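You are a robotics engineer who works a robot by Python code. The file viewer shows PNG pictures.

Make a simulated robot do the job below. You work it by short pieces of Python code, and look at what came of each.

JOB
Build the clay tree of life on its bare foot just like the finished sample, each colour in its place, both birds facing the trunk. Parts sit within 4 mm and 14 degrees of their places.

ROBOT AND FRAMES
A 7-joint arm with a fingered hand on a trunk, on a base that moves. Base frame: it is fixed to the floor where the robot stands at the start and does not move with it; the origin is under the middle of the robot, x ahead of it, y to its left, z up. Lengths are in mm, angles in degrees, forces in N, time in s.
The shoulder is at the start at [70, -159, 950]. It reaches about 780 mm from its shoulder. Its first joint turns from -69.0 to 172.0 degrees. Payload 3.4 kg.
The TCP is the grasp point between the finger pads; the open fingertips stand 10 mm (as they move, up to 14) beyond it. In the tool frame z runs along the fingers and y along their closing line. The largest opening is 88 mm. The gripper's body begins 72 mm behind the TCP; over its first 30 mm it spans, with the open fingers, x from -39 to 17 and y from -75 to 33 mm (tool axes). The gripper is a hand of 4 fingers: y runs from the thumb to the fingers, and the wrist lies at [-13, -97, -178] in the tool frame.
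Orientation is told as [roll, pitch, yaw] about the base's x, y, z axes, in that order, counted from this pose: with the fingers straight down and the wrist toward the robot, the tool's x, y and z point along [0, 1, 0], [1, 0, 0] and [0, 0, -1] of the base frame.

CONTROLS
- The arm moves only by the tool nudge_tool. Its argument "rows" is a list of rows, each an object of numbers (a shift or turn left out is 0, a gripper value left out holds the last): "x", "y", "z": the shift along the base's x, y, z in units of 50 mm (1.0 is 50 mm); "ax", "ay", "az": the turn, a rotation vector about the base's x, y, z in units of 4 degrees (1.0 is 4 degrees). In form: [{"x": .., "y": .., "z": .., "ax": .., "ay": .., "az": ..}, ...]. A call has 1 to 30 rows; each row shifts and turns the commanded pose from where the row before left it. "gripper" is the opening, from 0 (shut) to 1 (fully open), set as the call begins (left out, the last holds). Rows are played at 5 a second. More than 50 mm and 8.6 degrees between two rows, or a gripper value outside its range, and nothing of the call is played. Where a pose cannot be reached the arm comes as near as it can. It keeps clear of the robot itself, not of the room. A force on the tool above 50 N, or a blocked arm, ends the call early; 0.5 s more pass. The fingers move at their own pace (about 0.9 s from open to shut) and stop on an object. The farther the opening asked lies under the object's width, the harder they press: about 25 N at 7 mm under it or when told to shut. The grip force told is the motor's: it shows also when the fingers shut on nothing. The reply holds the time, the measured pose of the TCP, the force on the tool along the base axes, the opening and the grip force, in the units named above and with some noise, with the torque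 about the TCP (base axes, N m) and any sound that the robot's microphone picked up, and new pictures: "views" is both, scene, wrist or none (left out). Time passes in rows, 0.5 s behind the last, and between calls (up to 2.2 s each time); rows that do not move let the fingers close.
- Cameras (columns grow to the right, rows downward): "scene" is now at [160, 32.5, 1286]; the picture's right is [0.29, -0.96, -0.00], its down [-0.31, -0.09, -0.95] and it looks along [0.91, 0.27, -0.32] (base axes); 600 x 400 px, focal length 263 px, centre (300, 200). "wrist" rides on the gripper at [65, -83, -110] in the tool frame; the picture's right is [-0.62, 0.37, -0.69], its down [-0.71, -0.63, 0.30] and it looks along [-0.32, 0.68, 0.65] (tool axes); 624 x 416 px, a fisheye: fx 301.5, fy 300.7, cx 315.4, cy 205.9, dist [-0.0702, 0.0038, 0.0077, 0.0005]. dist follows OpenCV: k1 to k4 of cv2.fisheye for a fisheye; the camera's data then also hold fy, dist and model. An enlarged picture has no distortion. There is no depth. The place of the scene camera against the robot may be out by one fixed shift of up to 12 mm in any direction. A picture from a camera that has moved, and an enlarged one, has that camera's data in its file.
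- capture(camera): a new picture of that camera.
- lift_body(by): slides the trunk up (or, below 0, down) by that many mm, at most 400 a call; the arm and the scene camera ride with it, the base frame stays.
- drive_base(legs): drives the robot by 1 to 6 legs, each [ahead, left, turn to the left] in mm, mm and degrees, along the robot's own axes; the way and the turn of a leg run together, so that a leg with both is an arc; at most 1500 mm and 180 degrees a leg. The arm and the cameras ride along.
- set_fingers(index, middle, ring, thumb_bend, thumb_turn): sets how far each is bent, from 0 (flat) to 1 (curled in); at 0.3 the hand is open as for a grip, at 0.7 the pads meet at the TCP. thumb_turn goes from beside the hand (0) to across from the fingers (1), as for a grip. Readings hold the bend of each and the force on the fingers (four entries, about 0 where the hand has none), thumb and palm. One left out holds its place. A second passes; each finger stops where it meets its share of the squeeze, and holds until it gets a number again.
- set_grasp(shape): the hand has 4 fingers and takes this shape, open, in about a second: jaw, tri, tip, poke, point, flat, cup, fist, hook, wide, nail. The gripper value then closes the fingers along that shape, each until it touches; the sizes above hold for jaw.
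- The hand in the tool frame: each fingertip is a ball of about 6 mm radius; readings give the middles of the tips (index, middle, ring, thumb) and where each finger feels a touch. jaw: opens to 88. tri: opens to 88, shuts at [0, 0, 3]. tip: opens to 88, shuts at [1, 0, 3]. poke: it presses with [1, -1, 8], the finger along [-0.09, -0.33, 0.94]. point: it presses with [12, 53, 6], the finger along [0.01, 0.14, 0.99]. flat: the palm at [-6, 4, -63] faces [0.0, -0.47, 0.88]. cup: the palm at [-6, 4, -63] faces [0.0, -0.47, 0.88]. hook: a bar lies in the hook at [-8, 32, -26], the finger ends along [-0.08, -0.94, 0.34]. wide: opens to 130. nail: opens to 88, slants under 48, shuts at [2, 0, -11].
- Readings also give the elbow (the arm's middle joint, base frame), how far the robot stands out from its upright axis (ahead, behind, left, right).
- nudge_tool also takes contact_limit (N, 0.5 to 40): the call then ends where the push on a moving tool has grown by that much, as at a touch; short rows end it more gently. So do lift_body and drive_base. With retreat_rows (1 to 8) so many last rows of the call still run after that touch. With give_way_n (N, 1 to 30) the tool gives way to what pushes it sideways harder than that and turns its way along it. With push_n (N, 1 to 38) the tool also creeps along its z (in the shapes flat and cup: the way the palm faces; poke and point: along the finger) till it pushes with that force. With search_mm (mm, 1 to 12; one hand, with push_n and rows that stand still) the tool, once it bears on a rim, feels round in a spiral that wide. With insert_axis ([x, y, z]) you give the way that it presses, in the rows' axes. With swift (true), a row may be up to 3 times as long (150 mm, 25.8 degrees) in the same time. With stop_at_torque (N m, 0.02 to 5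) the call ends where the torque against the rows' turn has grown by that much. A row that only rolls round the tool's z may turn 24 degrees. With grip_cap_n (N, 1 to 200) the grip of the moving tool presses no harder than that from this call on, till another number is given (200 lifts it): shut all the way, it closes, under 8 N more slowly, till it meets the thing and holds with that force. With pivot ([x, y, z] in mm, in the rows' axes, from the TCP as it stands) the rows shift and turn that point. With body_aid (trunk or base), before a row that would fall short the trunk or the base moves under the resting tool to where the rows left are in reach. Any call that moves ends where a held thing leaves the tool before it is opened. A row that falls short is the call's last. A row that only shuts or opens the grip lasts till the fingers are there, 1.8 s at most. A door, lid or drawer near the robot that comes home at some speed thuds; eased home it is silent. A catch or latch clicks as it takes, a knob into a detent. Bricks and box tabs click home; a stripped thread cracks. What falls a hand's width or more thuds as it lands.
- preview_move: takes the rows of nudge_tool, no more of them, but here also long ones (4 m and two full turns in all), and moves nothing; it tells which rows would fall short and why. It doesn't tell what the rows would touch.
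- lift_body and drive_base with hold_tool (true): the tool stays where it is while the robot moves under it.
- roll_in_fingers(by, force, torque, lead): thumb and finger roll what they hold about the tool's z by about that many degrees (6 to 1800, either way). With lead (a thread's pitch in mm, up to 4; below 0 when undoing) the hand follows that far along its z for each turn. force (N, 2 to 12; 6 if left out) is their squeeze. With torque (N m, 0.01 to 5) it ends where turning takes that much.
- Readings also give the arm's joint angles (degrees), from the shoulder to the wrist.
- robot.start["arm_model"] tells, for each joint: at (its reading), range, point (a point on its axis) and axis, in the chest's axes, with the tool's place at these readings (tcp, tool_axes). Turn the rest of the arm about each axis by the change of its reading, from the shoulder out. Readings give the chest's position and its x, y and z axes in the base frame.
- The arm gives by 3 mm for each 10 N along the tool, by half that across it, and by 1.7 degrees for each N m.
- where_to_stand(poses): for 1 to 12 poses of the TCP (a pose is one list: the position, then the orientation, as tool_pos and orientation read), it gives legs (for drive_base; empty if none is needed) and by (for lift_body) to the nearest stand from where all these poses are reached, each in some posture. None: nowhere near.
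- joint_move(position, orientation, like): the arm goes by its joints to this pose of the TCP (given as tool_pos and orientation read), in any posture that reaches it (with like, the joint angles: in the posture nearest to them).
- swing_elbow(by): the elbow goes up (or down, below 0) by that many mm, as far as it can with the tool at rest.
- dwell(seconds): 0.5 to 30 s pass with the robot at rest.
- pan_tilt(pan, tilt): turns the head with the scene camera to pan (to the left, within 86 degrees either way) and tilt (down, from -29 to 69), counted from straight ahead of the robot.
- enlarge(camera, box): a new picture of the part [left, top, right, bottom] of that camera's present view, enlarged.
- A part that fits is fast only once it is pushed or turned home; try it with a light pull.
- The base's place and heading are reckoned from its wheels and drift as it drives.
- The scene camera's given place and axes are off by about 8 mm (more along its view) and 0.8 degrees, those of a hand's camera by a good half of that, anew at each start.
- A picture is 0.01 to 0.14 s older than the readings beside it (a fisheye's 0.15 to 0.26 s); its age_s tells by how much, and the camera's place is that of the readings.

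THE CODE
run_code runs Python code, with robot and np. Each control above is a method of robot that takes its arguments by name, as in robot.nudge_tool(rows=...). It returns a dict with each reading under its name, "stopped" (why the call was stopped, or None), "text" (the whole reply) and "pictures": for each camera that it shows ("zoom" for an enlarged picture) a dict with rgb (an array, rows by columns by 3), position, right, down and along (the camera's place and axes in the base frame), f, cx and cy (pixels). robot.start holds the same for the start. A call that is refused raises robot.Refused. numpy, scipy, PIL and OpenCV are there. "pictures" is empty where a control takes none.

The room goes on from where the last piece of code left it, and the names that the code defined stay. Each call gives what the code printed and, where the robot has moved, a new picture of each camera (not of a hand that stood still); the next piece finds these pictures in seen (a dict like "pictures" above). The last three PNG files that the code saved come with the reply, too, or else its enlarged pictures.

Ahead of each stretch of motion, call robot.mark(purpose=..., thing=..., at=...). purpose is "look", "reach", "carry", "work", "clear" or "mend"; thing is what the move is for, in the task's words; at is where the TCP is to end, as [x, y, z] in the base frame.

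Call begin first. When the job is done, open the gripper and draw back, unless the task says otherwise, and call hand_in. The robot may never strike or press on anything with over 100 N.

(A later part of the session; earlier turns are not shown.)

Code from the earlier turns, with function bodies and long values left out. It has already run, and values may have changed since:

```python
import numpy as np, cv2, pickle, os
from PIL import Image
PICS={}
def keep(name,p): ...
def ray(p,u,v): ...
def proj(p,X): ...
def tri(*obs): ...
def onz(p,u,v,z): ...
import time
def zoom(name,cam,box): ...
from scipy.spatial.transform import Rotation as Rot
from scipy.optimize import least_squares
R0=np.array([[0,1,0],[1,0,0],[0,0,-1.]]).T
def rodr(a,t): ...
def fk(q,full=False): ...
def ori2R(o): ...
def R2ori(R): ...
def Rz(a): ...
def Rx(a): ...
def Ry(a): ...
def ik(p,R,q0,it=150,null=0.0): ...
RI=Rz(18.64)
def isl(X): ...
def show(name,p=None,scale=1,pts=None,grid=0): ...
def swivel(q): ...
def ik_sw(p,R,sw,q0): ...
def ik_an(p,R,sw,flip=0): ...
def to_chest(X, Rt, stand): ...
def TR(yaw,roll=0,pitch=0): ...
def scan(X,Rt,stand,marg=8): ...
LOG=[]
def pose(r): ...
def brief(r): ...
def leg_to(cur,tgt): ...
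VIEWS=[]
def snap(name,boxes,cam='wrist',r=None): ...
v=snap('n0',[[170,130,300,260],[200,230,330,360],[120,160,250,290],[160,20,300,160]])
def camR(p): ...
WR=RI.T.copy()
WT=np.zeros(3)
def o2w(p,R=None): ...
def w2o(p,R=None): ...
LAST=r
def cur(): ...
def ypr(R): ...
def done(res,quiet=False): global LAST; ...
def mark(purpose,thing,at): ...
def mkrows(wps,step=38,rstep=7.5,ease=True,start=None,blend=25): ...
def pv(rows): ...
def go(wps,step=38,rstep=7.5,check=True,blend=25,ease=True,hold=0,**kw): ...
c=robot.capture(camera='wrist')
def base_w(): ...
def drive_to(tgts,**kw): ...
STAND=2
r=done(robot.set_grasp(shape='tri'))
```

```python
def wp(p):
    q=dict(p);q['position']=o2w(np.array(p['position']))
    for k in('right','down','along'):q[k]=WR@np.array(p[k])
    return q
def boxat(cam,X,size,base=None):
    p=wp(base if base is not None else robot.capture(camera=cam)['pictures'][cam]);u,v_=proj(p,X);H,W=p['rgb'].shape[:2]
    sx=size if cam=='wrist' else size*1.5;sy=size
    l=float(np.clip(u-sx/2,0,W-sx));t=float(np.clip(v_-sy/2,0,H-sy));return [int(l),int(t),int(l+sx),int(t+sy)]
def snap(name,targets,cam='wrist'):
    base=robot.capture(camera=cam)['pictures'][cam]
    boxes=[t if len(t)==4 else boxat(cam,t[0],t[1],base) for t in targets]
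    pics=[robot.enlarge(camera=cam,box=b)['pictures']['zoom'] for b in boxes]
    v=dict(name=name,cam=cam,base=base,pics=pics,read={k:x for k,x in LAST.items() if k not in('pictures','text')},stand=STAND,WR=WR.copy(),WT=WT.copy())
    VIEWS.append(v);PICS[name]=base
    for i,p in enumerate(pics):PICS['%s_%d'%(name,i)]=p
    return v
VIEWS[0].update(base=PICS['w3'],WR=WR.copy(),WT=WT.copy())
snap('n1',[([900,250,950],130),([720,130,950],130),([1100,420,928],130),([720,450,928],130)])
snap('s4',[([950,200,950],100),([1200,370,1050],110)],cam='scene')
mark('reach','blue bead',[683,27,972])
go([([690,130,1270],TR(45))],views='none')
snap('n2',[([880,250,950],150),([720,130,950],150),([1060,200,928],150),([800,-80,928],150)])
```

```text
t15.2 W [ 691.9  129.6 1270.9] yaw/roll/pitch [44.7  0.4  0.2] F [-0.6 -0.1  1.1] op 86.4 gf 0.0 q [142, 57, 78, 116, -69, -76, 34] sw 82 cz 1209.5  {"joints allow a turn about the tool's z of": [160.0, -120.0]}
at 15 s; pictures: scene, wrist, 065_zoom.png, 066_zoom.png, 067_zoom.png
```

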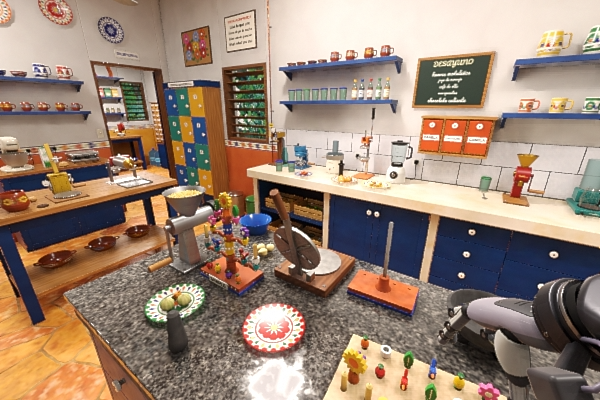

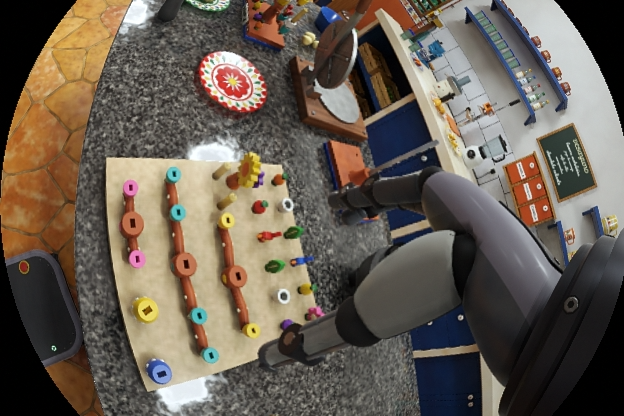

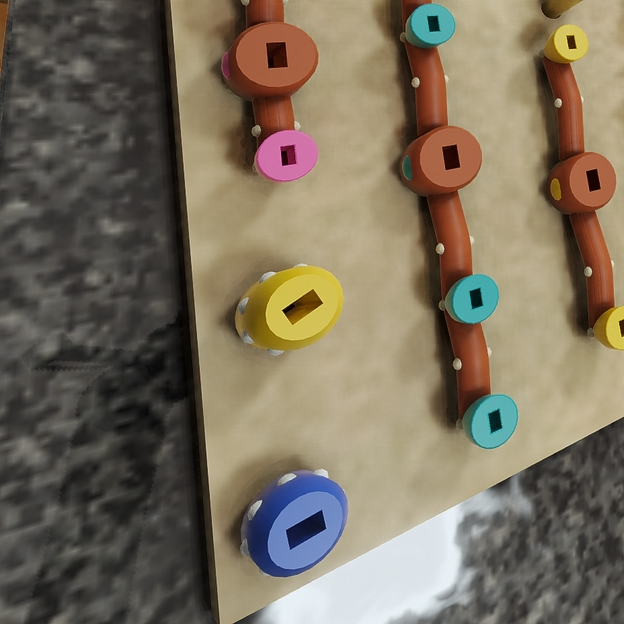

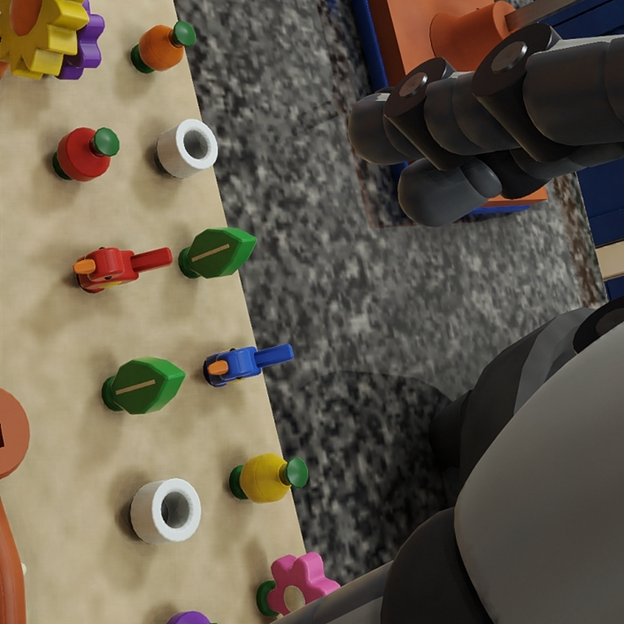

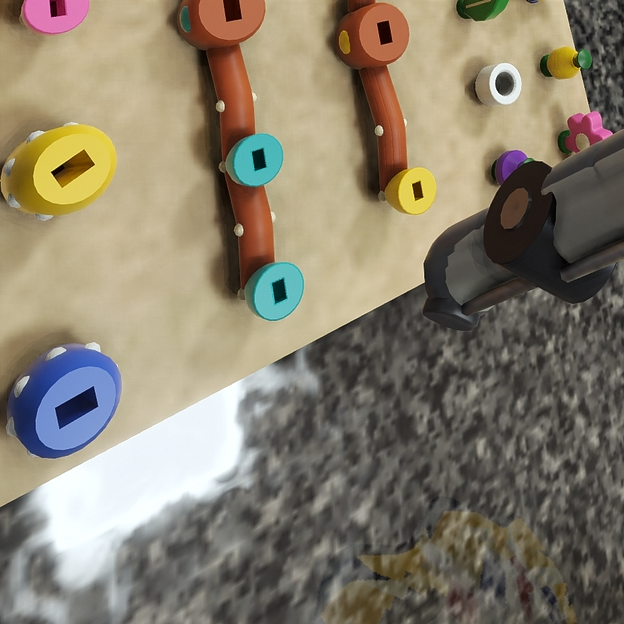

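```python
mark('look','parts on the board',cur()[0])
r=done(robot.pan_tilt(pan=0,tilt=56));print(r['head pan, tilt'])
snap('s5',[([900,250,950],110),([700,150,950],110),([1100,350,928],110),([800,450,928],110),([900,-80,928],110)],cam='scene')
sift=cv2.SIFT_create(nfeatures=6000,contrastThreshold=0.015)
def ortho(p,z,n0,n1,l0,l1,res):
    Ns=np.arange(n1,n0,-res);Ls=np.arange(l1,l0,-res);LL,NN=np.meshgrid(Ls,Ns)
    X=np.c_[NN.ravel(),LL.ravel(),np.full(NN.size,z)]
    uv=proj(p,X);front=((X-p['position'])@p['along'])>1
    mx=uv[:,0].reshape(NN.shape).astype(np.float32);my=uv[:,1].reshape(NN.shape).astype(np.float32)
    H,W=p['rgb'].shape[:2];ok=(mx>1)&(mx<W-2)&(my>1)&(my<H-2)&front.reshape(NN.shape)
    im=cv2.remap(p['rgb'],mx-PO,my-PO,cv2.INTER_CUBIC);im[~ok]=0
    return im,ok
PO=0.0
def vw(v,p):
    q=dict(p);q['position']=v['WR']@np.array(p['position'])+v['WT']
    for k in('right','down','along'):q[k]=v['WR']@np.array(p[k])
    return q
def camdirs(p,uv):
    if p.get('model')=='fisheye':
        R=camR(p);return np.array([R.T@ray(p,u,v_)[1] for u,v_ in uv])
    c=np.c_[(uv[:,0]-p['cx'])/p['f'],(uv[:,1]-p['cy'])/p.get('fy',p['f']),np.ones(len(uv))];return c/np.linalg.norm(c,axis=1)[:,None]
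def feats(v,res=0.6,ZP=928):
    XY=[];D=[];C=[]
    for p in v['pics']:
        q=vw(v,p);H,W=p['rgb'].shape[:2]
        cs=[]
        for u in np.linspace(0,W,7):
            for w in np.linspace(0,H,7):
                o,d=ray(q,u,w)
                if d[2]<-0.3: cs.append(onz(q,u,w,ZP))
        if len(cs)<4: continue
        cs=np.array(cs);n0,n1=max(560,cs[:,0].min()),min(1395,cs[:,0].max());l0,l1=max(-500,cs[:,1].min()),min(900,cs[:,1].max())
        if n1-n0<20 or l1-l0<20: continue
        im,ok=ortho(q,ZP,n0,n1,l0,l1,res)
        g=cv2.cvtColor(im,cv2.COLOR_RGB2GRAY);sm=cv2.blur(im,(15,15)).astype(int)
        grey=(sm.max(2)-sm.min(2)<0.3*sm.max(2)+4)&(sm.max(2)<200)
        m=cv2.erode((ok&grey).astype(np.uint8),np.ones((15,15),np.uint8))
        gf=g.astype(np.float32);mu=cv2.GaussianBlur(gf,(0,0),14);sd=np.sqrt(cv2.GaussianBlur((gf-mu)**2,(0,0),14))+4
        gn=np.clip(128+45*cv2.GaussianBlur((gf-mu)/sd,(0,0),1.2),0,255).astype(np.uint8)
        kp=sift.detect(gn,m)
        kp=list({(round(k.pt[0],1),round(k.pt[1],1)):k for k in kp if 3<k.size<14}.values())
        for k in kp:k.angle=0
        if not kp: continue
        kp,de=sift.compute(gn,kp)
        pt=np.array([k.pt for k in kp])-0.25;xy=np.c_[n1-pt[:,1]*res,l1-pt[:,0]*res]
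        d=np.c_[xy,np.full(len(xy),ZP)]-q['position'];d/=np.linalg.norm(d,axis=1)[:,None]
        XY.append(xy);D.append(de);C.append(d@camR(q))
    q=vw(v,v['pics'][0]);v['C0']=q['position'];v['R0']=camR(q)
    if XY: v['xy']=np.vstack(XY);v['de']=np.vstack(D);v['cd']=np.vstack(C)
    else: v['xy']=np.zeros((0,2));v['de']=np.zeros((0,128),np.float32);v['cd']=np.zeros((0,3))
    return len(v['xy'])
from scipy.spatial import cKDTree
def match(a,b,rad=35,maxn=150):
    if len(a['xy'])<20 or len(b['xy'])<20: return None
    near=cKDTree(b['xy']).query(a['xy'])[0]<rad
    ia=np.where(near)[0]
    if len(ia)<20: return None
    bf=cv2.BFMatcher();ms=bf.knnMatch(a['de'][ia],b['de'],k=3)
    I=[];J=[]
    for m in ms:
        i=ia[m[0].queryIdx];j=m[0].trainIdx
        oth=[x for x in m[1:] if np.linalg.norm(b['xy'][x.trainIdx]-b['xy'][j])>2]
        if np.linalg.norm(a['xy'][i]-b['xy'][j])<rad and (not oth or m[0].distance<0.8*oth[0].distance): I.append(i);J.append(j)
    if len(I)<15: return None
    I=np.array(I);J=np.array(J)
    Hm,inl=cv2.findHomography(a['xy'][I],b['xy'][J],cv2.RANSAC,0.8)
    if Hm is None or inl.sum()<15: return None
    k=np.where(inl.ravel())[0];n=len(k);k=np.random.default_rng(0).permutation(k)[:maxn]
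    return I[k],J[k],n
# the views from the first stand
VIEWS.insert(0,dict(name='w0',cam='wrist',pics=[PICS['zw0']]+[PICS['zw0_%d'%i] for i in range(4)],stand=0,WR=WR.copy(),WT=WT.copy(),read=robot.start,base=PICS['w0']))
t0=time.time()
for v in VIEWS: print(v['name'],feats(v),end='; ')
M={}
for i,a in enumerate(VIEWS):
    for j,b in enumerate(VIEWS[:i]):
        m=match(a,b)
        if m: M[(a['name'],b['name'])]=m;print(a['name'],b['name'],m[2],(a['xy'][m[0]]-b['xy'][m[1]]).mean(0))
print(time.time()-t0)
```

```text
t16.6 W [ 692.   129.1 1271.4] yaw/roll/pitch [44.7  0.4  0.2] F [0.4 0.8 0.5] op 86.4 gf 0.1 q [142, 57, 78, 116, -69, -76, 34] sw 82 cz 1209.5  
[0.0, 56.0]
w0 8327; n0 7818; n1 7403; s4 3291; n2 4509; s5 9847; n0 w0 2177 [12.97 -6.04]
n1 w0 2565 [19.68 -7.43]
n1 n0 2640 [ 6.79 -4.64]
s4 w0 1072 [27.48 -4.85]
s4 n0 2149 [15.14  1.75]
s4 n1 1666 [9.23 7.42]
n2 w0 1331 [16.82 -9.42]
n2 n0 2384 [ 4.79 -3.38]
n2 n1 1692 [-0.75  1.72]
n2 s4 1726 [-8.19 -6.1 ]
s5 w0 2905 [ 25.08 -10.04]
s5 n0 4613 [ 7.59 -3.89]
s5 n1 4307 [ 5.87 -1.14]
s5 s4 2969 [-5.46 -9.08]
s5 n2 3054 [ 3.28 -1.42]
45.07293128967285
at 17 s; pictures: scene, wrist, 073_zoom.png, 074_zoom.png, 075_zoom.png
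```

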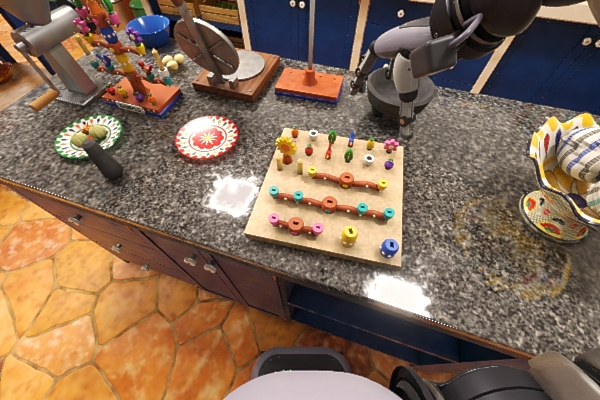

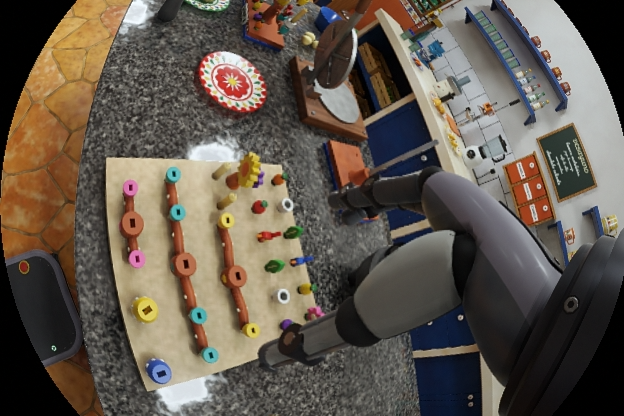

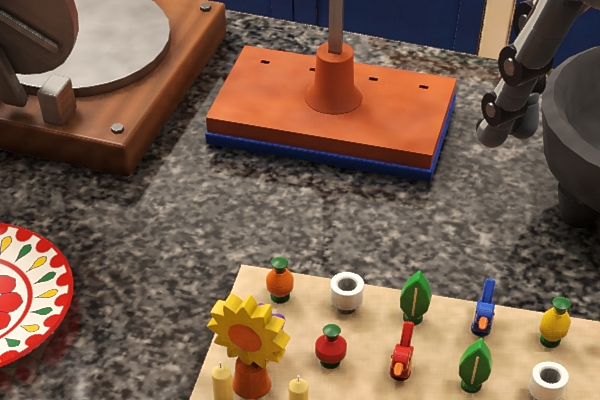

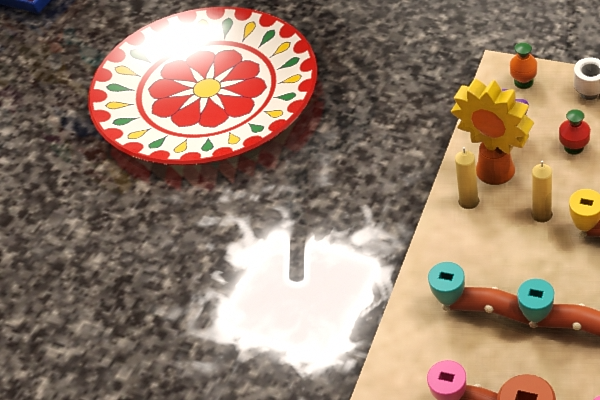

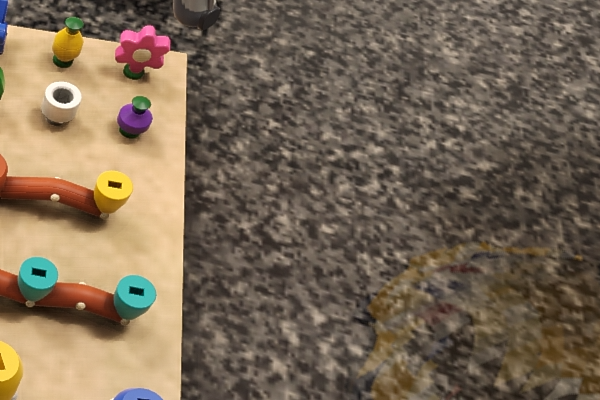

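```python
from scipy.sparse import lil_matrix
def rv2R(a): return Rot.from_rotvec(np.radians(a)).as_matrix()
CAL=dict(h=928.,wrist=np.zeros(7),scene=np.zeros(7),stand={},view={})
REF=2
def campose(v,cal=None):
    cal=cal or CAL
    m=cal[v['cam']];nz=cal['view'].get(v['name'],np.zeros(6));s=cal['stand'].get(v['stand'],np.zeros(3))
    C=v['C0']+v['R0']@m[:3];R=v['R0']@rv2R(m[3:6])
    Rs=Rz(s[2]);c0=np.array([900,200,0.])
    C=Rs@(C-c0)+c0+np.array([s[0],s[1],0]);R=Rs@R
    return C+nz[:3],rv2R(nz[3:])@R,1+m[6]/100
def plane_pts(v,idx,cal):
    C,R,fs=campose(v,cal);d=(v['cd'][idx]*np.array([1/fs,1/fs,1]))@R.T
    return C[:2]+d[:,:2]*((cal['h']-C[2])/d[:,2])[:,None]
def ba(sig_t=0.8,sig_r=0.15,verbose=True,free_f=0.002):
    VN={v['name']:v for v in VIEWS};names=[n for n in VN if any(n in k for k in M)]
    stands=sorted({VN[n]['stand'] for n in names}-{REF})
    def unpack(x):
        c=dict(h=x[0],wrist=x[1:8],scene=x[8:15],stand={s:x[15+3*i:18+3*i] for i,s in enumerate(stands)},view={})
        o=15+3*len(stands)
        for i,n in enumerate(names):c['view'][n]=x[o+6*i:o+6*i+6]
        return c
    x0=np.r_[CAL['h'],CAL['wrist'],CAL['scene'],np.ravel([CAL['stand'].get(s,np.zeros(3)) for s in stands]),np.ravel([CAL['view'].get(n,np.zeros(6)) for n in names])]
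    pri=np.r_[1e3,[3]*3,[.35]*3,free_f,[7]*3,[.6]*3,free_f,[30,30,2]*len(stands),([sig_t]*3+[sig_r]*3)*len(names)];mu=np.zeros(len(pri));mu[0]=928
    def f(x):
        c=unpack(x);R_=[]
        for (a,b),(I,J,n) in M.items():
            d=(plane_pts(VN[a],I,c)-plane_pts(VN[b],J,c)).ravel()/0.3
            R_.append(d/np.sqrt(np.sqrt(1+d**2/2)))
        return np.concatenate(R_+[(x-mu)/pri])
    s=least_squares(f,x0,method='lm',x_scale=np.minimum(pri,1));c=unpack(s.x);CAL.update(c)
    sd=np.sqrt(np.diag(np.linalg.inv(s.jac.T@s.jac)))
    if verbose:
        print('h %.2f+-%.2f'%(c['h'],sd[0]),'wrist',c['wrist'],'+-',sd[1:8]);print('scene',c['scene'],'+-',sd[8:15]);print(c['stand'])
        for n in names: print(' ',n,c['view'][n])
        print('rms',np.round([np.std(plane_pts(VN[a],I,c)-plane_pts(VN[b],J,c)) for (a,b),(I,J,n) in M.items()],2))
ba();ba(free_f=0.5)
```

```text
h 925.07+-2.27 wrist [ 0.8  -2.19  4.39  0.03 -0.4   0.28 -0.  ] +- [2.02 1.59 1.38 0.15 0.09 0.14 0.  ]
scene [-4.76  0.53 -7.94 -0.44 -0.15 -0.42 -0.  ] +- [2.31 1.6  1.49 0.11 0.17 0.15 0.  ]
{0: array([ 8.58, -5.5 , -0.78]), 1: array([-0.53, -3.28, -0.41])}
  w0 [ 0.01 -0.    1.3   0.03  0.14 -0.01]
  n0 [-0.   -0.   -0.55  0.06 -0.11 -0.  ]
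  n1 [ 0.49 -0.7  -1.63  0.05  0.02  0.03]
  s4 [ 0.04  0.16 -0.19  0.03  0.06  0.03]
  n2 [-0.51  0.61  0.76 -0.01 -0.02 -0.02]
  s5 [-0.03 -0.06  0.31 -0.06 -0.03  0.03]
rms [0.25 0.2  0.17 0.22 0.16 0.18 0.24 0.17 0.18 0.15 0.21 0.15 0.19 0.17
 0.16]
h 925.32+-2.27 wrist [ 0.97 -2.38  3.95  0.02 -0.39  0.29 -0.02] +- [2.02 1.6  1.4  0.15 0.09 0.14 0.02]
scene [-4.77  0.29 -7.77 -0.43 -0.15 -0.4  -0.12] +- [2.31 1.6  1.49 0.11 0.17 0.15 0.05]
{0: array([ 8.28, -5.68, -0.79]), 1: array([-0.6 , -3.44, -0.41])}
  w0 [ 0.01 -0.    1.3   0.03  0.14 -0.01]
  n0 [-0.   -0.   -0.51  0.06 -0.12 -0.  ]
  n1 [ 0.48 -0.71 -1.59  0.05  0.02  0.02]
  s4 [ 0.08 -0.01 -0.15  0.04  0.04  0.04]
  n2 [-0.51  0.62  0.73 -0.01 -0.02 -0.03]
  s5 [-0.05  0.1   0.24 -0.08 -0.01  0.03]
rms [0.25 0.2  0.17 0.22 0.16 0.18 0.24 0.17 0.18 0.15 0.21 0.15 0.19 0.17
 0.16]
at 17 s; pictures: none, as the robot has not moved
```

```python
def V(name): return next(v for v in VIEWS if v['name']==name)
def cp(name):
    vn=name if any(v['name']==name for v in VIEWS) else name.rsplit('_',1)[0]
    v=V(vn);p=v['base'] if vn==name else v['pics'][int(name.rsplit('_',1)[1])]
    C,R,fs=campose(v);q=dict(p);q.update(position=C,right=R[:,0],down=R[:,1],along=R[:,2]);return q
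ba(verbose=False)
print(tri((cp('n2_1'),306,528),(cp('w0_2'),539,400)))
print(tri((cp('n2_1'),302,305),(cp('w0_2'),327,226)))
mark('reach','blue bead',[683,27,972])
go([([681,27,1075],TR(80))],gripper=0.62,views='none')
print(LAST['fingertips'])
v=snap('n3',[([681,27,970],150),([700,130,970],150),([800,-60,928],170),([600,60,928],150),([860,230,960],150)])
snap('s6',[(cur()[0],80),([800,-80,928],110),([750,430,928],110),([1080,300,928],110)],cam='scene')
show('n3_0');show('s6_0')
```

```text
(array([664.26,  26.59, 992.28]), [0.3, 0.3])
(array([ 661.09,  112.84, 1005.89]), [0.3, 0.3])
t18.6 W [ 678.8   26.9 1073.6] yaw/roll/pitch [80.3 -0.2 -0.1] F [-0.8  0.3  0.1] op 54.8 gf 0.0 q [126, 92, 63, 131, -69, -64, -25] sw 95 cz 1209.6  {"joints allow a turn about the tool's z of": [30.0, -170.0]}
[[6.7, 33.6, 4.4], [-7.3, 32.9, 3.6], [-21.7, -5.7, -46.0], [0.1, -33.7, 2.9]]
at 19 s; pictures: scene, wrist, v_n3_0.png, v_s6_0.png
```

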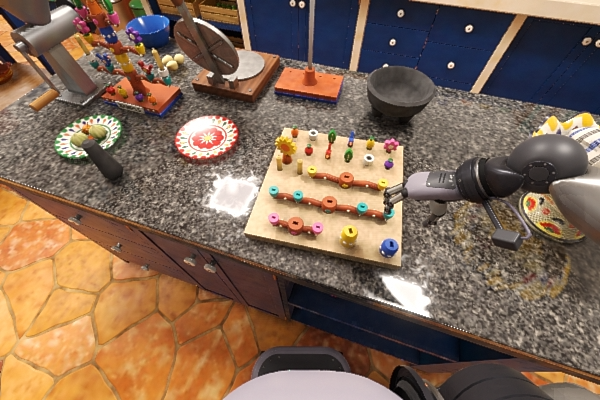

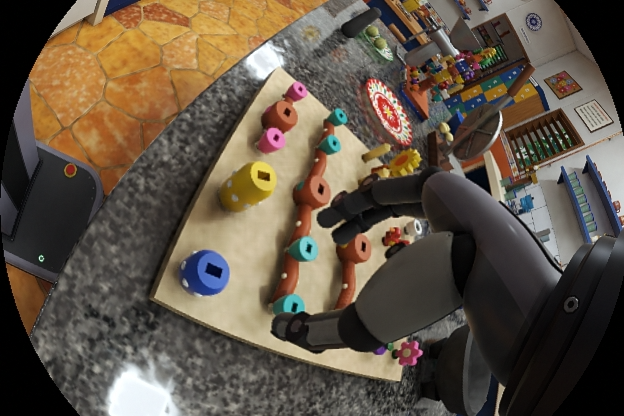

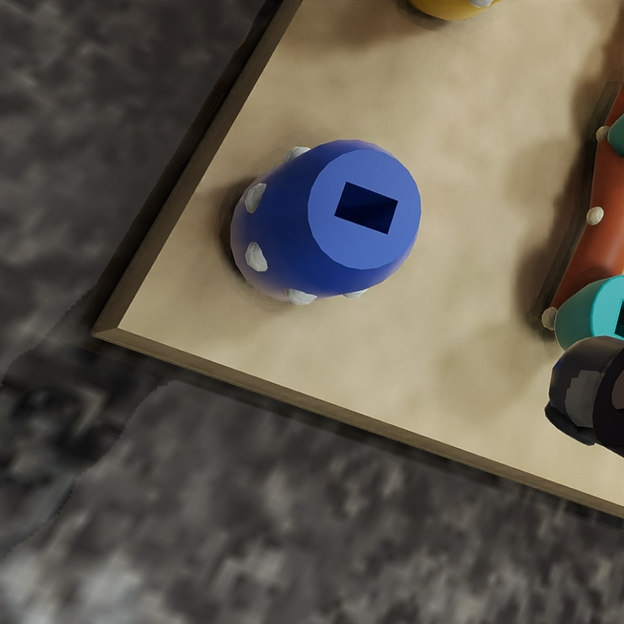

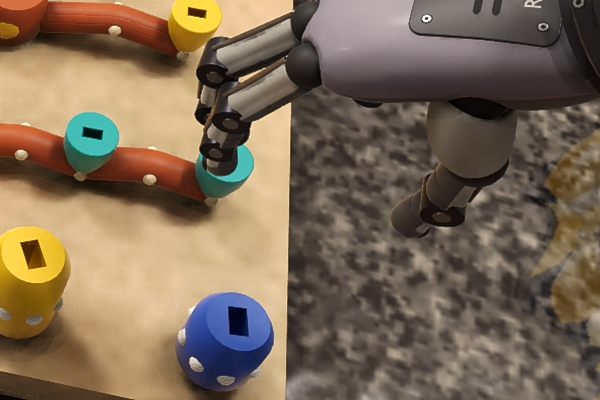

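```python
def register(*names,maxp=4,doba=True,verbose=True):
    for nme in names:
        a=V(nme);feats(a);c=[]
        for b in VIEWS:
            if b is a or 'xy' not in b or len(b['xy'])<20 or len(a['xy'])<20 or (b['name'],nme) in M: continue
            c.append(((cKDTree(b['xy']).query(a['xy'])[0]<10).sum(),b))
        c.sort(key=lambda t:-t[0]);k=0
        for _,b in c[:maxp+2]:
            m=match(a,b,maxn=100)
            if m: M[(nme,b['name'])]=m;k+=1
            if k>=maxp: break
        if verbose: print(nme,len(a['xy']),[(kk[1],m[2]) for kk,m in M.items() if kk[0]==nme])
    if doba: ba(verbose=verbose)
register('n3','s6')
def patch(p,X,half=14,res=0.1):
    return ortho(p,X[2],X[0]-half,X[0]+half,X[1]-half,X[1]+half,res)
def slot(p,X,half=14,res=0.1,rad=10.5,dbg=None):
    im,ok=patch(p,X,half,res)
    if ok.mean()<0.9: return None
    g=cv2.GaussianBlur(im.astype(np.float32).sum(2),(0,0),1.0);n=g.shape[0];yy,xx=np.mgrid[:n,:n];rr=np.hypot(yy-n/2,xx-n/2)*res
    top=np.percentile(g[rr<rad],65);dark=np.percentile(g[rr<rad],4)
    if dark>0.75*top: return None
    m=((g<0.5*top+0.5*max(dark,0.45*top))&(rr<rad+2)).astype(np.uint8)
    nl,lab,st,cen=cv2.connectedComponentsWithStats(m)
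    k=min([i for i in range(1,nl) if st[i,4]*res*res>12] or [0],key=lambda i:np.hypot(*(cen[i]-n/2)))
    if k==0: return None
    pts=np.argwhere(lab==k).astype(float);xy=np.c_[X[0]+half-pts[:,0]*res,X[1]+half-pts[:,1]*res]
    c=xy.mean(0);w,U=np.linalg.eigh(np.cov(xy.T));sz=np.sqrt(12*w[::-1])
    hull=cv2.convexHull((xy-c).astype(np.float32))[:,0]
    angs=np.arange(0,90,0.25);ar=[np.ptp(hull@[np.cos(np.radians(a)),np.sin(np.radians(a))])*np.ptp(hull@[-np.sin(np.radians(a)),np.cos(np.radians(a))]) for a in angs]
    a1=np.degrees(np.arctan2(U[1,1],U[0,1]))%180;a2=angs[int(np.argmin(ar))];a2=a2+90*np.round((a1-a2)/90)
    if dbg is not None:
        o=im.copy();cs,_=cv2.findContours((lab==k).astype(np.uint8),cv2.RETR_EXTERNAL,cv2.CHAIN_APPROX_NONE);cv2.drawContours(o,cs,-1,(0,255,0),1);dbg.append(o)
    return np.r_[c,X[2]],(a1+a2)/2,sz
def slot3(names,X,iters=2,dbg=None,**kw):
    X=np.array(X,float)
    for it in range(iters):
        obs=[];inf=[]
        for nme in names:
            p=cp(nme);s=slot(p,X,dbg=dbg if it==iters-1 else None,**kw)
            if s is not None: obs.append((p,*proj(p,s[0])));inf.append((nme,round(s[1],1),s[2].round(1).tolist()))
        if len(obs)<2: return (X,None,inf)
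        X,e=tri(*obs)
    return X,e,inf
def montage(ims,name,cols=6,size=None):
    size=size or ims[0].shape[0];ims=[cv2.resize(i,(size*i.shape[1]//i.shape[0],size),interpolation=cv2.INTER_AREA if i.shape[0]>size else cv2.INTER_CUBIC) for i in ims]
    w=max(i.shape[1] for i in ims);rows=int(np.ceil(len(ims)/cols));o=np.zeros((rows*size,min(cols,len(ims))*w,3),np.uint8)
    for k,i in enumerate(ims):o[k//cols*size:k//cols*size+size,k%cols*w:k%cols*w+i.shape[1]]=i
    Image.fromarray(o).save(name+'.png')
B={};dbg=[]
allp=[n for n in PICS if n.rsplit('_',1)[0] in('n1','n2','n3','s5','s6') and '_' in n]+['w0_1','w0_2','w0_3']
for nme,X in [('bbead',[664,26.6,992]),('ybead',[661,113,1005]),('phub',[657,231,981]),('thub',[735,174,981]),('yhub',[819,152,981])]:
    X,e,inf=slot3(allp,X,dbg=dbg);B[nme]=X;print(nme,X,e,inf)
montage(dbg,'dbg',cols=8,size=140)
```

```text
n3 1525 [('w0', 415), ('n1', 346), ('n2', 300), ('s5', 343)]
s6 6037 [('s5', 3981), ('n1', 2857), ('n0', 2071), ('w0', 1903)]
h 924.51+-1.93 wrist [-1.56 -3.3   3.42 -0.04 -0.4   0.35 -0.  ] +- [1.53 1.18 1.19 0.13 0.08 0.13 0.  ]
scene [-7.64  1.94 -7.65 -0.46 -0.09 -0.38 -0.  ] +- [1.69 1.31 1.29 0.09 0.14 0.14 0.  ]
{0: array([ 6.25, -5.62, -0.77]), 1: array([-1.51, -3.89, -0.4 ])}
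  w0 [ 0.   -0.    1.17  0.01  0.14 -0.01]
  n0 [-0.   -0.   -1.03  0.04 -0.09 -0.  ]
  n1 [ 0.48 -0.76 -2.07  0.03  0.03  0.03]
  s4 [-0.03  0.24  0.15  0.03  0.05  0.02]
  n2 [-0.41  1.45  0.42  0.   -0.02 -0.01]
  s5 [-0.14 -0.06  0.16 -0.03 -0.02  0.02]
  n3 [ 0.16 -0.74  1.34  0.03  0.05 -0.04]
  s6 [-0.06 -0.13 -0.14 -0.03 -0.    0.02]
rms [0.25 0.2  0.17 0.22 0.16 0.18 0.24 0.17 0.18 0.15 0.21 0.15 0.19 0.17
 0.16 0.24 0.17 0.15 0.14 0.13 0.18 0.18 0.22]
bbead [661.36  28.73 991.84] [0.0, 0.1, 0.1, 0.1, 0.1, 0.1, 0.2, 0.2, 0.2] [('n1_1', np.float64(10.2), [12.7, 7.8]), ('n2_1', np.float64(10.2), [12.7, 7.7]), ('n2_3', np.float64(10.2), [12.7, 7.7]), ('s5_1', np.float64(10.5), [12.5, 7.6]), ('n3_0', np.float64(10.3), [12.7, 7.8]), ('n3_2', np.float64(10.3), [12.7, 7.8]), ('s6_0', np.float64(10.3), [12.6, 7.7]), ('s6_1', np.float64(10.1), [12.7, 7.6]), ('w0_2', np.float64(10.1), [12.8, 7.8])]
ybead [ 658.69  114.62 1004.75] [0.0, 0.1, 0.1, 0.2, 0.1, 0.1, 0.1, 0.2, 0.3] [('n1_1', np.float64(28.4), [12.7, 7.7]), ('n2_1', np.float64(28.0), [12.6, 7.6]), ('n2_3', np.float64(28.0), [12.6, 7.6]), ('s5_1', np.float64(28.7), [12.4, 7.5]), ('n3_1', np.float64(28.5), [12.7, 7.7]), ('s6_0', np.float64(28.4), [12.5, 7.6]), ('w0_1', np.float64(27.6), [12.7, 7.7]), ('w0_2', np.float64(28.1), [12.7, 7.7]), ('w0_3', np.float64(28.0), [12.7, 7.7])]
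phub [654.15 231.59 980.  ] [0.0, 0.0, 0.1, 0.1, 0.1] [('n1_1', np.float64(94.1), [12.7, 7.7]), ('n2_1', np.float64(93.9), [12.7, 7.8]), ('s5_1', np.float64(94.1), [12.5, 7.6]), ('s6_2', np.float64(93.7), [12.5, 7.6]), ('w0_1', np.float64(94.1), [12.7, 7.8])]
thub [731.62 174.46 979.97] [0.1, 0.1, 0.1, 0.1, 0.1, 0.1, 0.0, 0.1, 0.2, 0.2] [('n1_1', np.float64(94.9), [12.7, 7.7]), ('n2_0', np.float64(94.6), [12.7, 7.8]), ('n2_1', np.float64(94.9), [12.7, 7.8]), ('s5_0', np.float64(95.1), [12.5, 7.6]), ('s5_1', np.float64(94.7), [12.6, 7.6]), ('n3_1', np.float64(94.8), [12.7, 7.8]), ('n3_4', np.float64(94.7), [12.7, 7.8]), ('w0_1', np.float64(94.5), [12.7, 7.8]), ('w0_2', np.float64(94.7), [12.7, 7.8]), ('w0_3', np.float64(94.8), [12.7, 7.8])]
yhub [814.37 152.07 980.02] [0.1, 0.1, 0.1, 0.1, 0.0, 0.1, 0.1, 0.1, 0.1, 0.3] [('n1_0', np.float64(94.3), [12.7, 7.8]), ('n1_1', np.float64(94.3), [12.7, 7.7]), ('n2_0', np.float64(94.2), [12.7, 7.8]), ('n2_1', np.float64(94.3), [12.7, 7.8]), ('n2_3', np.float64(94.1), [12.7, 7.8]), ('s5_0', np.float64(94.5), [12.5, 7.6]), ('s5_1', np.float64(93.8), [12.5, 7.5]), ('n3_4', np.float64(94.1), [12.7, 7.8]), ('w0_1', np.float64(93.9), [12.7, 7.7]), ('w0_3', np.float64(93.7), [12.7, 7.8])]
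at 19 s; pictures: dbg.png
```

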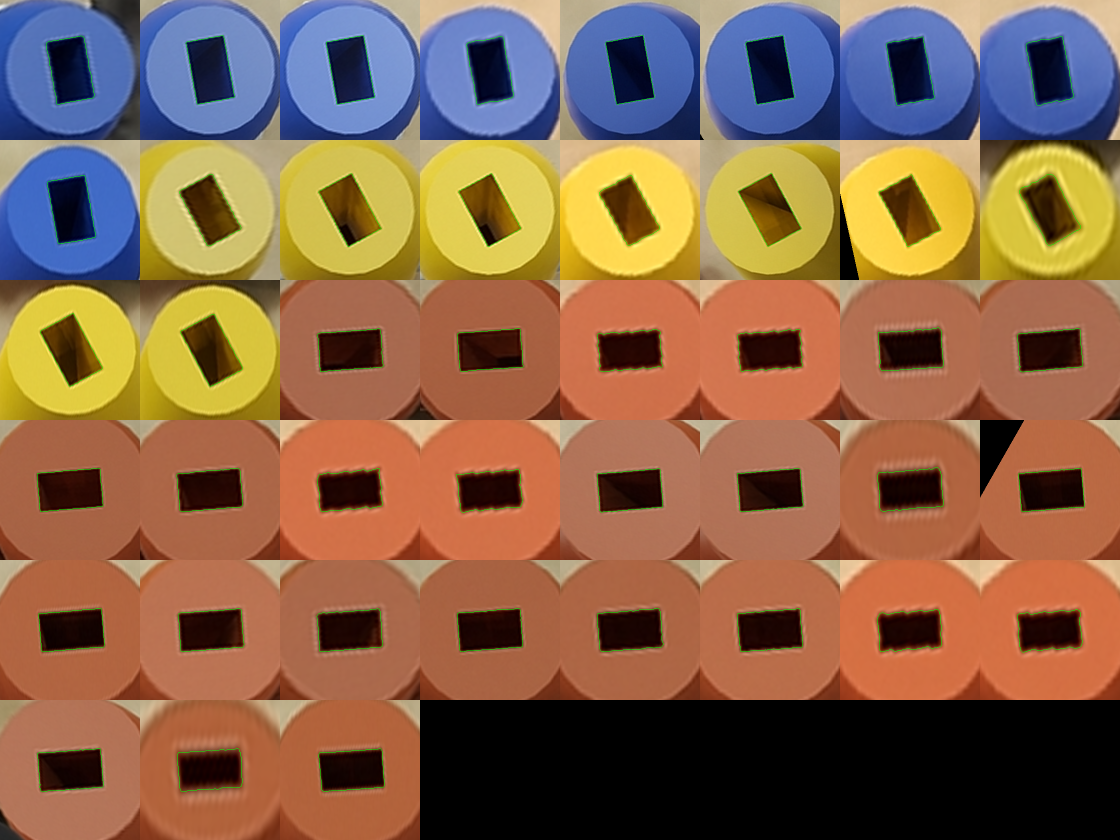

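```python
def mounts():
    o=[]
    for v in VIEWS:
        if v['cam']=='wrist':
            p,R=pose(v['read']);p=v['WR']@p+v['WT'];R=v['WR']@R
            o.append((v['name'],R.T@(v['C0']-p),R.T@v['R0']))
    return o
ms=mounts();MR=Rot.from_matrix([m[2] for m in ms]).mean().as_matrix();MP=np.mean([m[1] for m in ms],0)
for n_,a,b in ms: print(n_,a,np.degrees(Rot.from_matrix(b@MR.T).as_rotvec()))
print(MP)
MP=np.array([65,-83.3,-110.2])
def toolpose(v):
    C,R,_=campose(v);m=CAL['wrist'];Rt=R@rv2R(m[3:6]).T@MR.T
    return C-Rt@(MP+MR@m[:3]),Rt
tp,tR=toolpose(V('n3'));print(tp,ypr(tR),cur()[0],ypr(cur()[1]))
tips=np.array([tp+tR@np.array(f) for f in LAST['fingertips']])
snap('tmpw',[(tips[0],104),(tips[3],104)]);snap('tmps',[((tips[0]+tips[3])/2,66)],cam='scene')
for a,b in [('tmpw','n3'),('tmps','s6')]:
    V(a).update(C0=V(b)['C0'],R0=V(b)['R0']);CAL['view'][a]=CAL['view'][b]
def ring(im,p,X,rad,col=(0,255,0)):
    d=X-p['position'];d/=np.linalg.norm(d);a=np.cross(d,[0.3,0.2,1]);a/=np.linalg.norm(a);b=np.cross(d,a)
    t=np.linspace(0,2*np.pi,40)[:,None];uv=proj(p,X+rad*(np.cos(t)*a+np.sin(t)*b))
    cv2.polylines(im,[np.round(uv*16).astype(np.int32)],True,col,1,cv2.LINE_AA,4)
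for nme in['tmpw_0','tmpw_1','tmps_0']:
    p=cp(nme);im=np.clip(255*(p['rgb']/255.)**0.6,0,255).astype(np.uint8).copy()
    for X in tips: ring(im,p,X,6.2)
    Image.fromarray(im).save('v_'+nme+'.png')
```

```text
w0 [  63.7  -84.5 -110.5] [-0.03  0.07  0.01]
n0 [  67.63  -83.87 -111.11] [-0.13 -0.04  0.03]
n1 [  64.22  -83.73 -111.91] [0.06 0.11 0.06]
n2 [  65.59  -85.15 -109.15] [ 0.05 -0.04 -0.11]
n3 [  66.71  -83.13 -110.88] [ 0.06 -0.1   0.  ]
[  65.57  -84.08 -110.71]
[ 677.41   26.43 1075.61] [80.22 -0.25 -0.06] [ 678.79   26.85 1073.6 ] [80.26 -0.2  -0.1 ]
at 19 s; pictures: v_tmpw_0.png, v_tmpw_1.png, v_tmps_0.png
```

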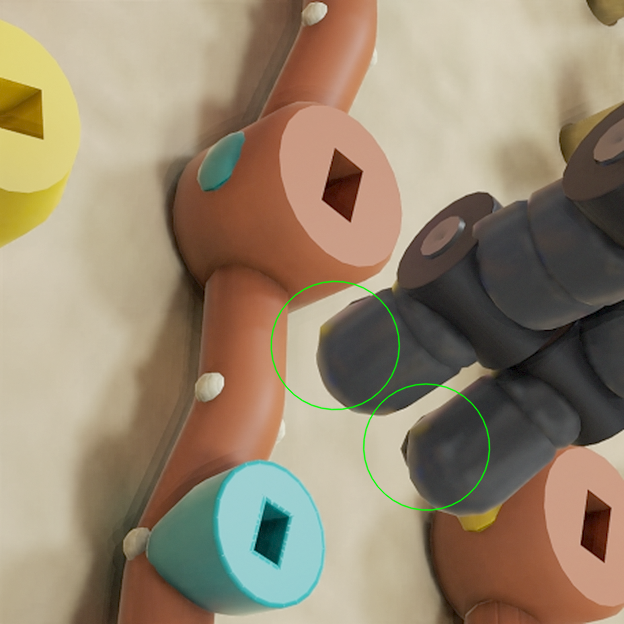

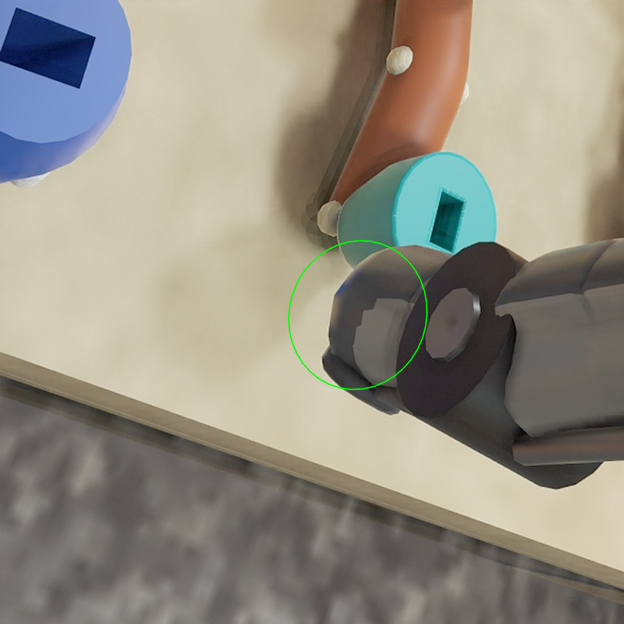

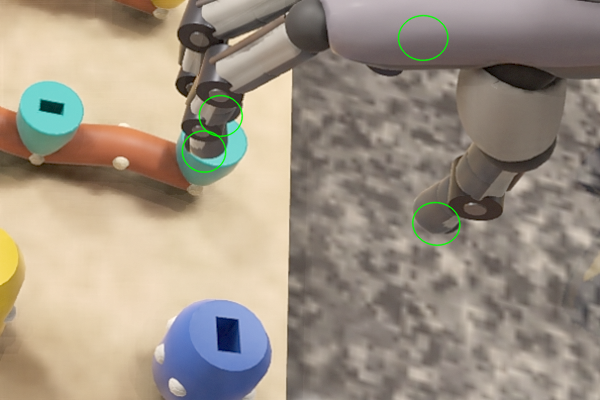

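```python
Xi,e=tri((cp('tmpw_0'),375,356),(cp('tmps_0'),207,138));print('index',tR.T@(Xi-tp),e,LAST['fingertips'][0])
Xt,e=tri((cp('tmpw_1'),396,315),(cp('tmps_0'),436,212));print('thumb',tR.T@(Xt-tp),e,LAST['fingertips'][3])
print(MR)
show('tmps_0',p=np.clip(255*(PICS['tmps_0']['rgb'][0:280,130:550]/255.)**0.6,0,255).astype(np.uint8),scale=2.5)
```

```text
index [ 3.58 34.19  1.88] [0.0, 0.0] [6.7, 33.6, 4.4]
thumb [ -2.28 -32.45   0.82] [0.1, 0.1] [0.1, -33.7, 2.9]
[[-0.62 -0.71 -0.32]
 [ 0.37 -0.63  0.68]
 [-0.69  0.31  0.65]]
at 19 s; pictures: v_tmps_0.png
```

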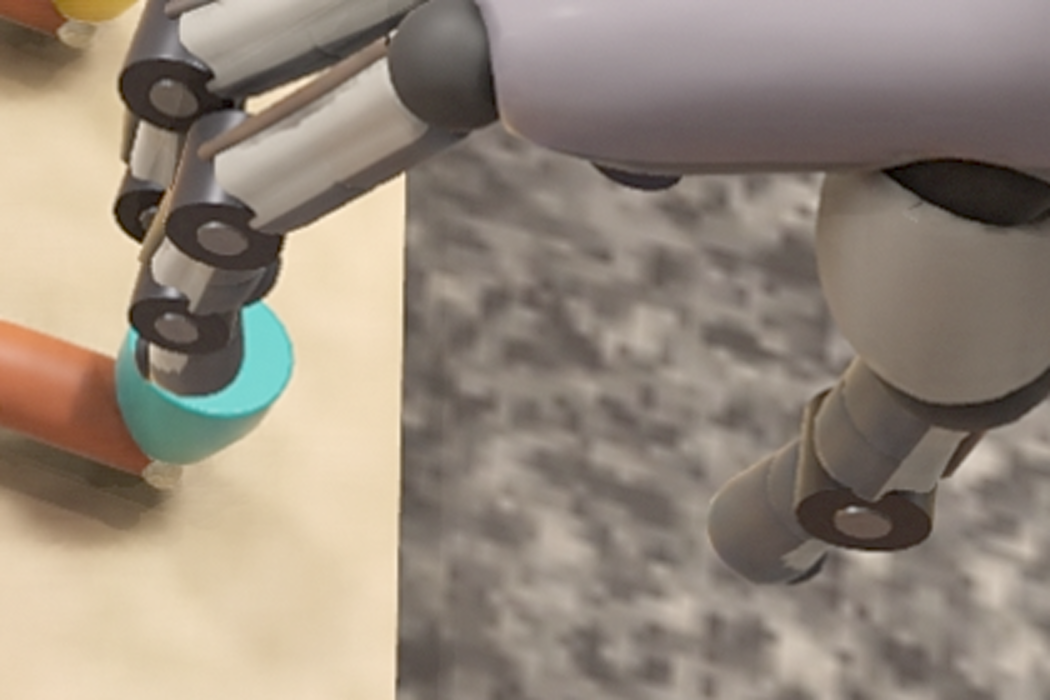

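```python
VIEWS[:]=[v for v in VIEWS if not v['name'].startswith('tmp')]
H=float(CAL['h'])
m=CAL['wrist'];CR=MR@rv2R(m[3:6]);CP=MP+MR@m[:3]-np.array([-2.7,0.9,-2.2]);print(CP)
for v in VIEWS:
    v['C'],v['R'],_=campose(v);v['mxy']=plane_pts(v,np.arange(len(v['xy'])),CAL)
def toolpose(v):
    Rt=v['R']@CR.T;return v['C']-Rt@CP,Rt
def cp(name):
    vn=name if any(v['name']==name for v in VIEWS) else name.rsplit('_',1)[0]
    v=V(vn);p=v['base'] if vn==name else v['pics'][int(name.rsplit('_',1)[1])]
    q=dict(p);R=v['R'];q.update(position=v['C'],right=R[:,0],down=R[:,1],along=R[:,2]);return q
def rdpose(v):
    p,R=pose(v['read']);return v['WR']@p+v['WT'],v['WR']@R
for n_ in['n1','n2','n3']:
    a,Ra=toolpose(V(n_));b,Rb=rdpose(V(n_));print(n_,a,ypr(Ra),b,ypr(Rb),a-b)
print(toolpose(V('n2'))[0]-toolpose(V('n1'))[0],[81.2,-213.7,-189.8]);print(toolpose(V('n3'))[0]-toolpose(V('n2'))[0],[-11,-102.1,-196.4])
def feats2(v,C,R,res):
    XY=[];D=[];Cd=[]
    for p in v['pics']+([v['base']] if v['cam']=='wrist' and C[2]-H<260 else []):
        q=dict(p);q.update(position=C,right=R[:,0],down=R[:,1],along=R[:,2]);Hh,W=p['rgb'].shape[:2];cs=[]
        for u in np.linspace(0,W,9):
            for w in np.linspace(0,Hh,9):
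                o,d=ray(q,u,w)
                if d[2]<-0.3: cs.append(o+d*(H-o[2])/d[2])
        if len(cs)<4: continue
        cs=np.array(cs);lim=1.3*(C[2]-H) if p is v['base'] else 900
        n0,n1=max(545,cs[:,0].min(),C[0]-lim),min(1375,cs[:,0].max(),C[0]+lim);l0,l1=max(-500,cs[:,1].min(),C[1]-lim),min(900,cs[:,1].max(),C[1]+lim)
        if n1-n0<20 or l1-l0<20: continue
        im,ok=ortho(q,H,n0,n1,l0,l1,res)
        g=cv2.cvtColor(im,cv2.COLOR_RGB2GRAY);sm=cv2.blur(im,(15,15)).astype(int)
        grey=(sm.max(2)-sm.min(2)<0.3*sm.max(2)+4)&(sm.max(2)<200)
        mk=cv2.erode((ok&grey).astype(np.uint8),np.ones((15,15),np.uint8))
        gf=g.astype(np.float32);mu=cv2.GaussianBlur(gf,(0,0),14);sd=np.sqrt(cv2.GaussianBlur((gf-mu)**2,(0,0),14))+4
        gn=np.clip(128+45*cv2.GaussianBlur((gf-mu)/sd,(0,0),1.2),0,255).astype(np.uint8)
        kp=sift.detect(gn,mk);kp=list({(round(k.pt[0],1),round(k.pt[1],1)):k for k in kp if 3<k.size<14}.values())
        for k in kp:k.angle=0
        if not kp: continue
        kp,de=sift.compute(gn,kp);pt=np.array([k.pt for k in kp])-0.25;xy=np.c_[n1-pt[:,1]*res,l1-pt[:,0]*res]
        d=np.c_[xy,np.full(len(xy),H)]-C;d/=np.linalg.norm(d,axis=1)[:,None]
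        XY.append(xy);D.append(de);Cd.append(d@R)
    v['xy']=np.vstack(XY);v['de']=np.vstack(D);v['cd']=np.vstack(Cd)
MAP=[v for v in VIEWS if v['name'] in('n0','n1','n2','s4','s5','s6')]
def locate(v,rad=12,addmap=False,verbose=True):
    q=vw(v,v['pics'][0]);v['C0']=q['position'];v['R0']=camR(q);m=CAL[v['cam']]
    C=v['C0']+v['R0']@m[:3];R=v['R0']@rv2R(m[3:6])
    feats2(v,C,R,0.6)
    mxy=np.vstack([b['mxy'] for b in MAP]);mde=np.vstack([b['de'] for b in MAP]);tree=cKDTree(mxy)
    I=[];J=[]
    for i,c in enumerate(tree.query_ball_point(v['xy'],rad)):
        if len(c)<3: continue
        c=np.array(c);d=np.linalg.norm(mde[c]-v['de'][i],axis=1);k=d.argmin();far=np.linalg.norm(mxy[c]-mxy[c[k]],axis=1)>1.5
        if d[k]<260 and far.any() and d[k]<0.75*d[far].min(): I.append(i);J.append(c[k])
    I=np.array(I);J=np.array(J)
    Hm,inl=cv2.findHomography(v['xy'][I],mxy[J],cv2.RANSAC,0.9,maxIters=5000);k=inl.ravel()>0;I=I[k];J=J[k]
    def pp(x,idx):
        d=v['cd'][idx]@(rv2R(x[3:])@R).T;c=C+x[:3];return c[:2]+d[:,:2]*((H-c[2])/d[:,2])[:,None]
    s=least_squares(lambda x:np.r_[(pp(x,I)-mxy[J]).ravel()/0.3,x[:3]/8,x[3:]/np.array([.3,.3,1.5])],np.zeros(6),loss='soft_l1')
    sd=np.sqrt(np.diag(np.linalg.inv(s.jac.T@s.jac)))
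    v['C']=C+s.x[:3];v['R']=rv2R(s.x[3:])@R;v['mxy']=pp(s.x,np.arange(len(v['xy'])));v['n']=len(I)
    if addmap: MAP.append(v)
    if verbose: print(v['name'],'n',len(I),'rms %.2f'%np.std(pp(s.x,I)-mxy[J]),'corr',s.x.round(2),'sd',sd[:3].max().round(2),sd[3:].max().round(3))
    return v
t0=time.time();C_=V('n3')['C'].copy();locate(V('n3'));print(V('n3')['C']-C_,time.time()-t0)
```

```text
[  69.92  -80.36 -105.69]
n1 [ 610.53  339.97 1461.36] [17.33  0.04  0.08] [ 608.8   343.74 1459.8 ] [17.36 -0.1   0.  ] [ 1.73 -3.78  1.56]
n2 [ 692.34  129.01 1272.47] [44.76  0.35  0.23] [ 691.93  129.64 1270.9 ] [44.66  0.4   0.2 ] [ 0.41 -0.64  1.57]
n3 [ 680.22   26.86 1077.83] [80.22 -0.25 -0.06] [ 678.79   26.85 1073.6 ] [80.26 -0.2  -0.1 ] [1.43 0.   4.23]
[  81.81 -210.96 -188.89] [81.2, -213.7, -189.8]
[ -12.13 -102.15 -194.65] [-11, -102.1, -196.4]
n3 n 1157 rms 0.27 corr [ 0.61 -0.97  1.47  0.04  0.09 -0.02] sd 0.04 0.006
[ 0.45 -0.24  0.13] 2.823824405670166
at 19 s; pictures: none, as the robot has not moved
```

```python
def side(p,X,half=(25,30),res=0.15,az=None,grid=True,gamma=0.8):
    """picture on the upright plane through X that faces the camera (or has the normal az); grid 5 mm"""
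    X=np.array(X,float);d=p['position']-X
    a=np.arctan2(d[1],d[0]) if az is None else np.radians(az)
    rt=np.array([-np.sin(a),np.cos(a),0]);us=np.arange(-half[0],half[0],res);vs=np.arange(half[1],-half[1],-res);U,Vv=np.meshgrid(us,vs)
    P=X+U.reshape(-1,1)*rt+Vv.reshape(-1,1)*np.array([0,0,1.]);uv=proj(p,P)
    im=cv2.remap(p['rgb'],uv[:,0].reshape(U.shape).astype(np.float32),uv[:,1].reshape(U.shape).astype(np.float32),cv2.INTER_CUBIC)
    im=np.clip(255*(im/255.)**gamma,0,255).astype(np.uint8)
    if grid:
        o=im.copy()
        for u in np.arange(-100,100,5):
            x=int(round((u+half[0])/res));cv2.line(o,(x,0),(x,im.shape[0]),(0,255,255) if u==0 else (255,255,255),1)
        for zz in np.arange(np.ceil((X[2]-half[1])/5)*5,X[2]+half[1],5):
            y=int(round((X[2]+half[1]-zz)/res));cv2.line(o,(0,y),(im.shape[1],y),(255,255,255),1)
        im=cv2.addWeighted(im,0.75,o,0.25,0)
        for zz in np.arange(np.ceil((X[2]-half[1])/10)*10,X[2]+half[1],10):
            cv2.putText(im,'%d'%zz,(1,int(round((X[2]+half[1]-zz)/res))+4),cv2.FONT_HERSHEY_PLAIN,0.9,(0,255,0),1)
    return im
print('board corner',tri((cp('n3_0'),117,328),(cp('w0_2'),548,535)),tri((cp('n3_0'),92,334),(cp('w0_2'),527,556)))
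montage([side(cp('w0_2'),[661.4,28.7,975],(25,35)),side(cp('w0_2'),[658.7,114.6,975],(25,35)),side(cp('w0_3'),[731.6,174.5,975],(50,35),az=184.7)],'dbg',cols=3)
```

```text
board corner (array([639.67,  -5.51, 950.67]), [0.1, 0.1]) (array([639.21,  -5.91, 931.07]), [0.4, 0.4])
at 19 s; pictures: none, as the robot has not moved
```

```python
_cnt=[0]
def montage(ims,name='m',cols=6,size=None):
    size=size or ims[0].shape[0];ims=[cv2.resize(i,(size*i.shape[1]//i.shape[0],size),interpolation=cv2.INTER_AREA if i.shape[0]>size else cv2.INTER_CUBIC) for i in ims]
    rows=[np.hstack(ims[k:k+cols]) for k in range(0,len(ims),cols)];w=max(x.shape[1] for x in rows)
    o=np.vstack([np.pad(x,((0,0),(0,w-x.shape[1]),(0,0))) for x in rows]);_cnt[0]+=1
    Image.fromarray(o).save('%s_%d.png'%(name,_cnt[0]))
def show(name,p=None,scale=1,pts=None,gamma=1):
    p=PICS[name] if p is None else p
    im=p['rgb'].copy() if isinstance(p,dict) else p.copy()
    if gamma!=1: im=np.clip(255*(im/255.)**gamma,0,255).astype(np.uint8)
    if scale!=1: im=cv2.resize(im,None,fx=scale,fy=scale,interpolation=cv2.INTER_CUBIC)
    if pts is not None:
        for u,v in np.atleast_2d(pts):
            cv2.drawMarker(im,(int(round((u+.5)*scale-.5)),int(round((v+.5)*scale-.5))),(0,255,0),cv2.MARKER_CROSS,7,1)
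    _cnt[0]+=1;Image.fromarray(im).save('v_%s_%d.png'%(name,_cnt[0]))
montage([side(cp('w0_2'),[661.4,28.7,975],(25,35)),side(cp('w0_2'),[658.7,114.6,975],(25,35)),side(cp('w0_3'),[731.6,174.5,975],(50,35),az=184.7)],cols=3)
montage([side(cp('w0_2'),[639.6,-5.5,940],(25,25),az=185),side(cp('s6_1'),[639.6,-5.5,940],(25,25),az=185),side(cp('n3_0'),[639.6,-5.5,940],(25,25),az=275)],cols=3)
```

```text
at 19 s; pictures: m_1.png, m_2.png
```

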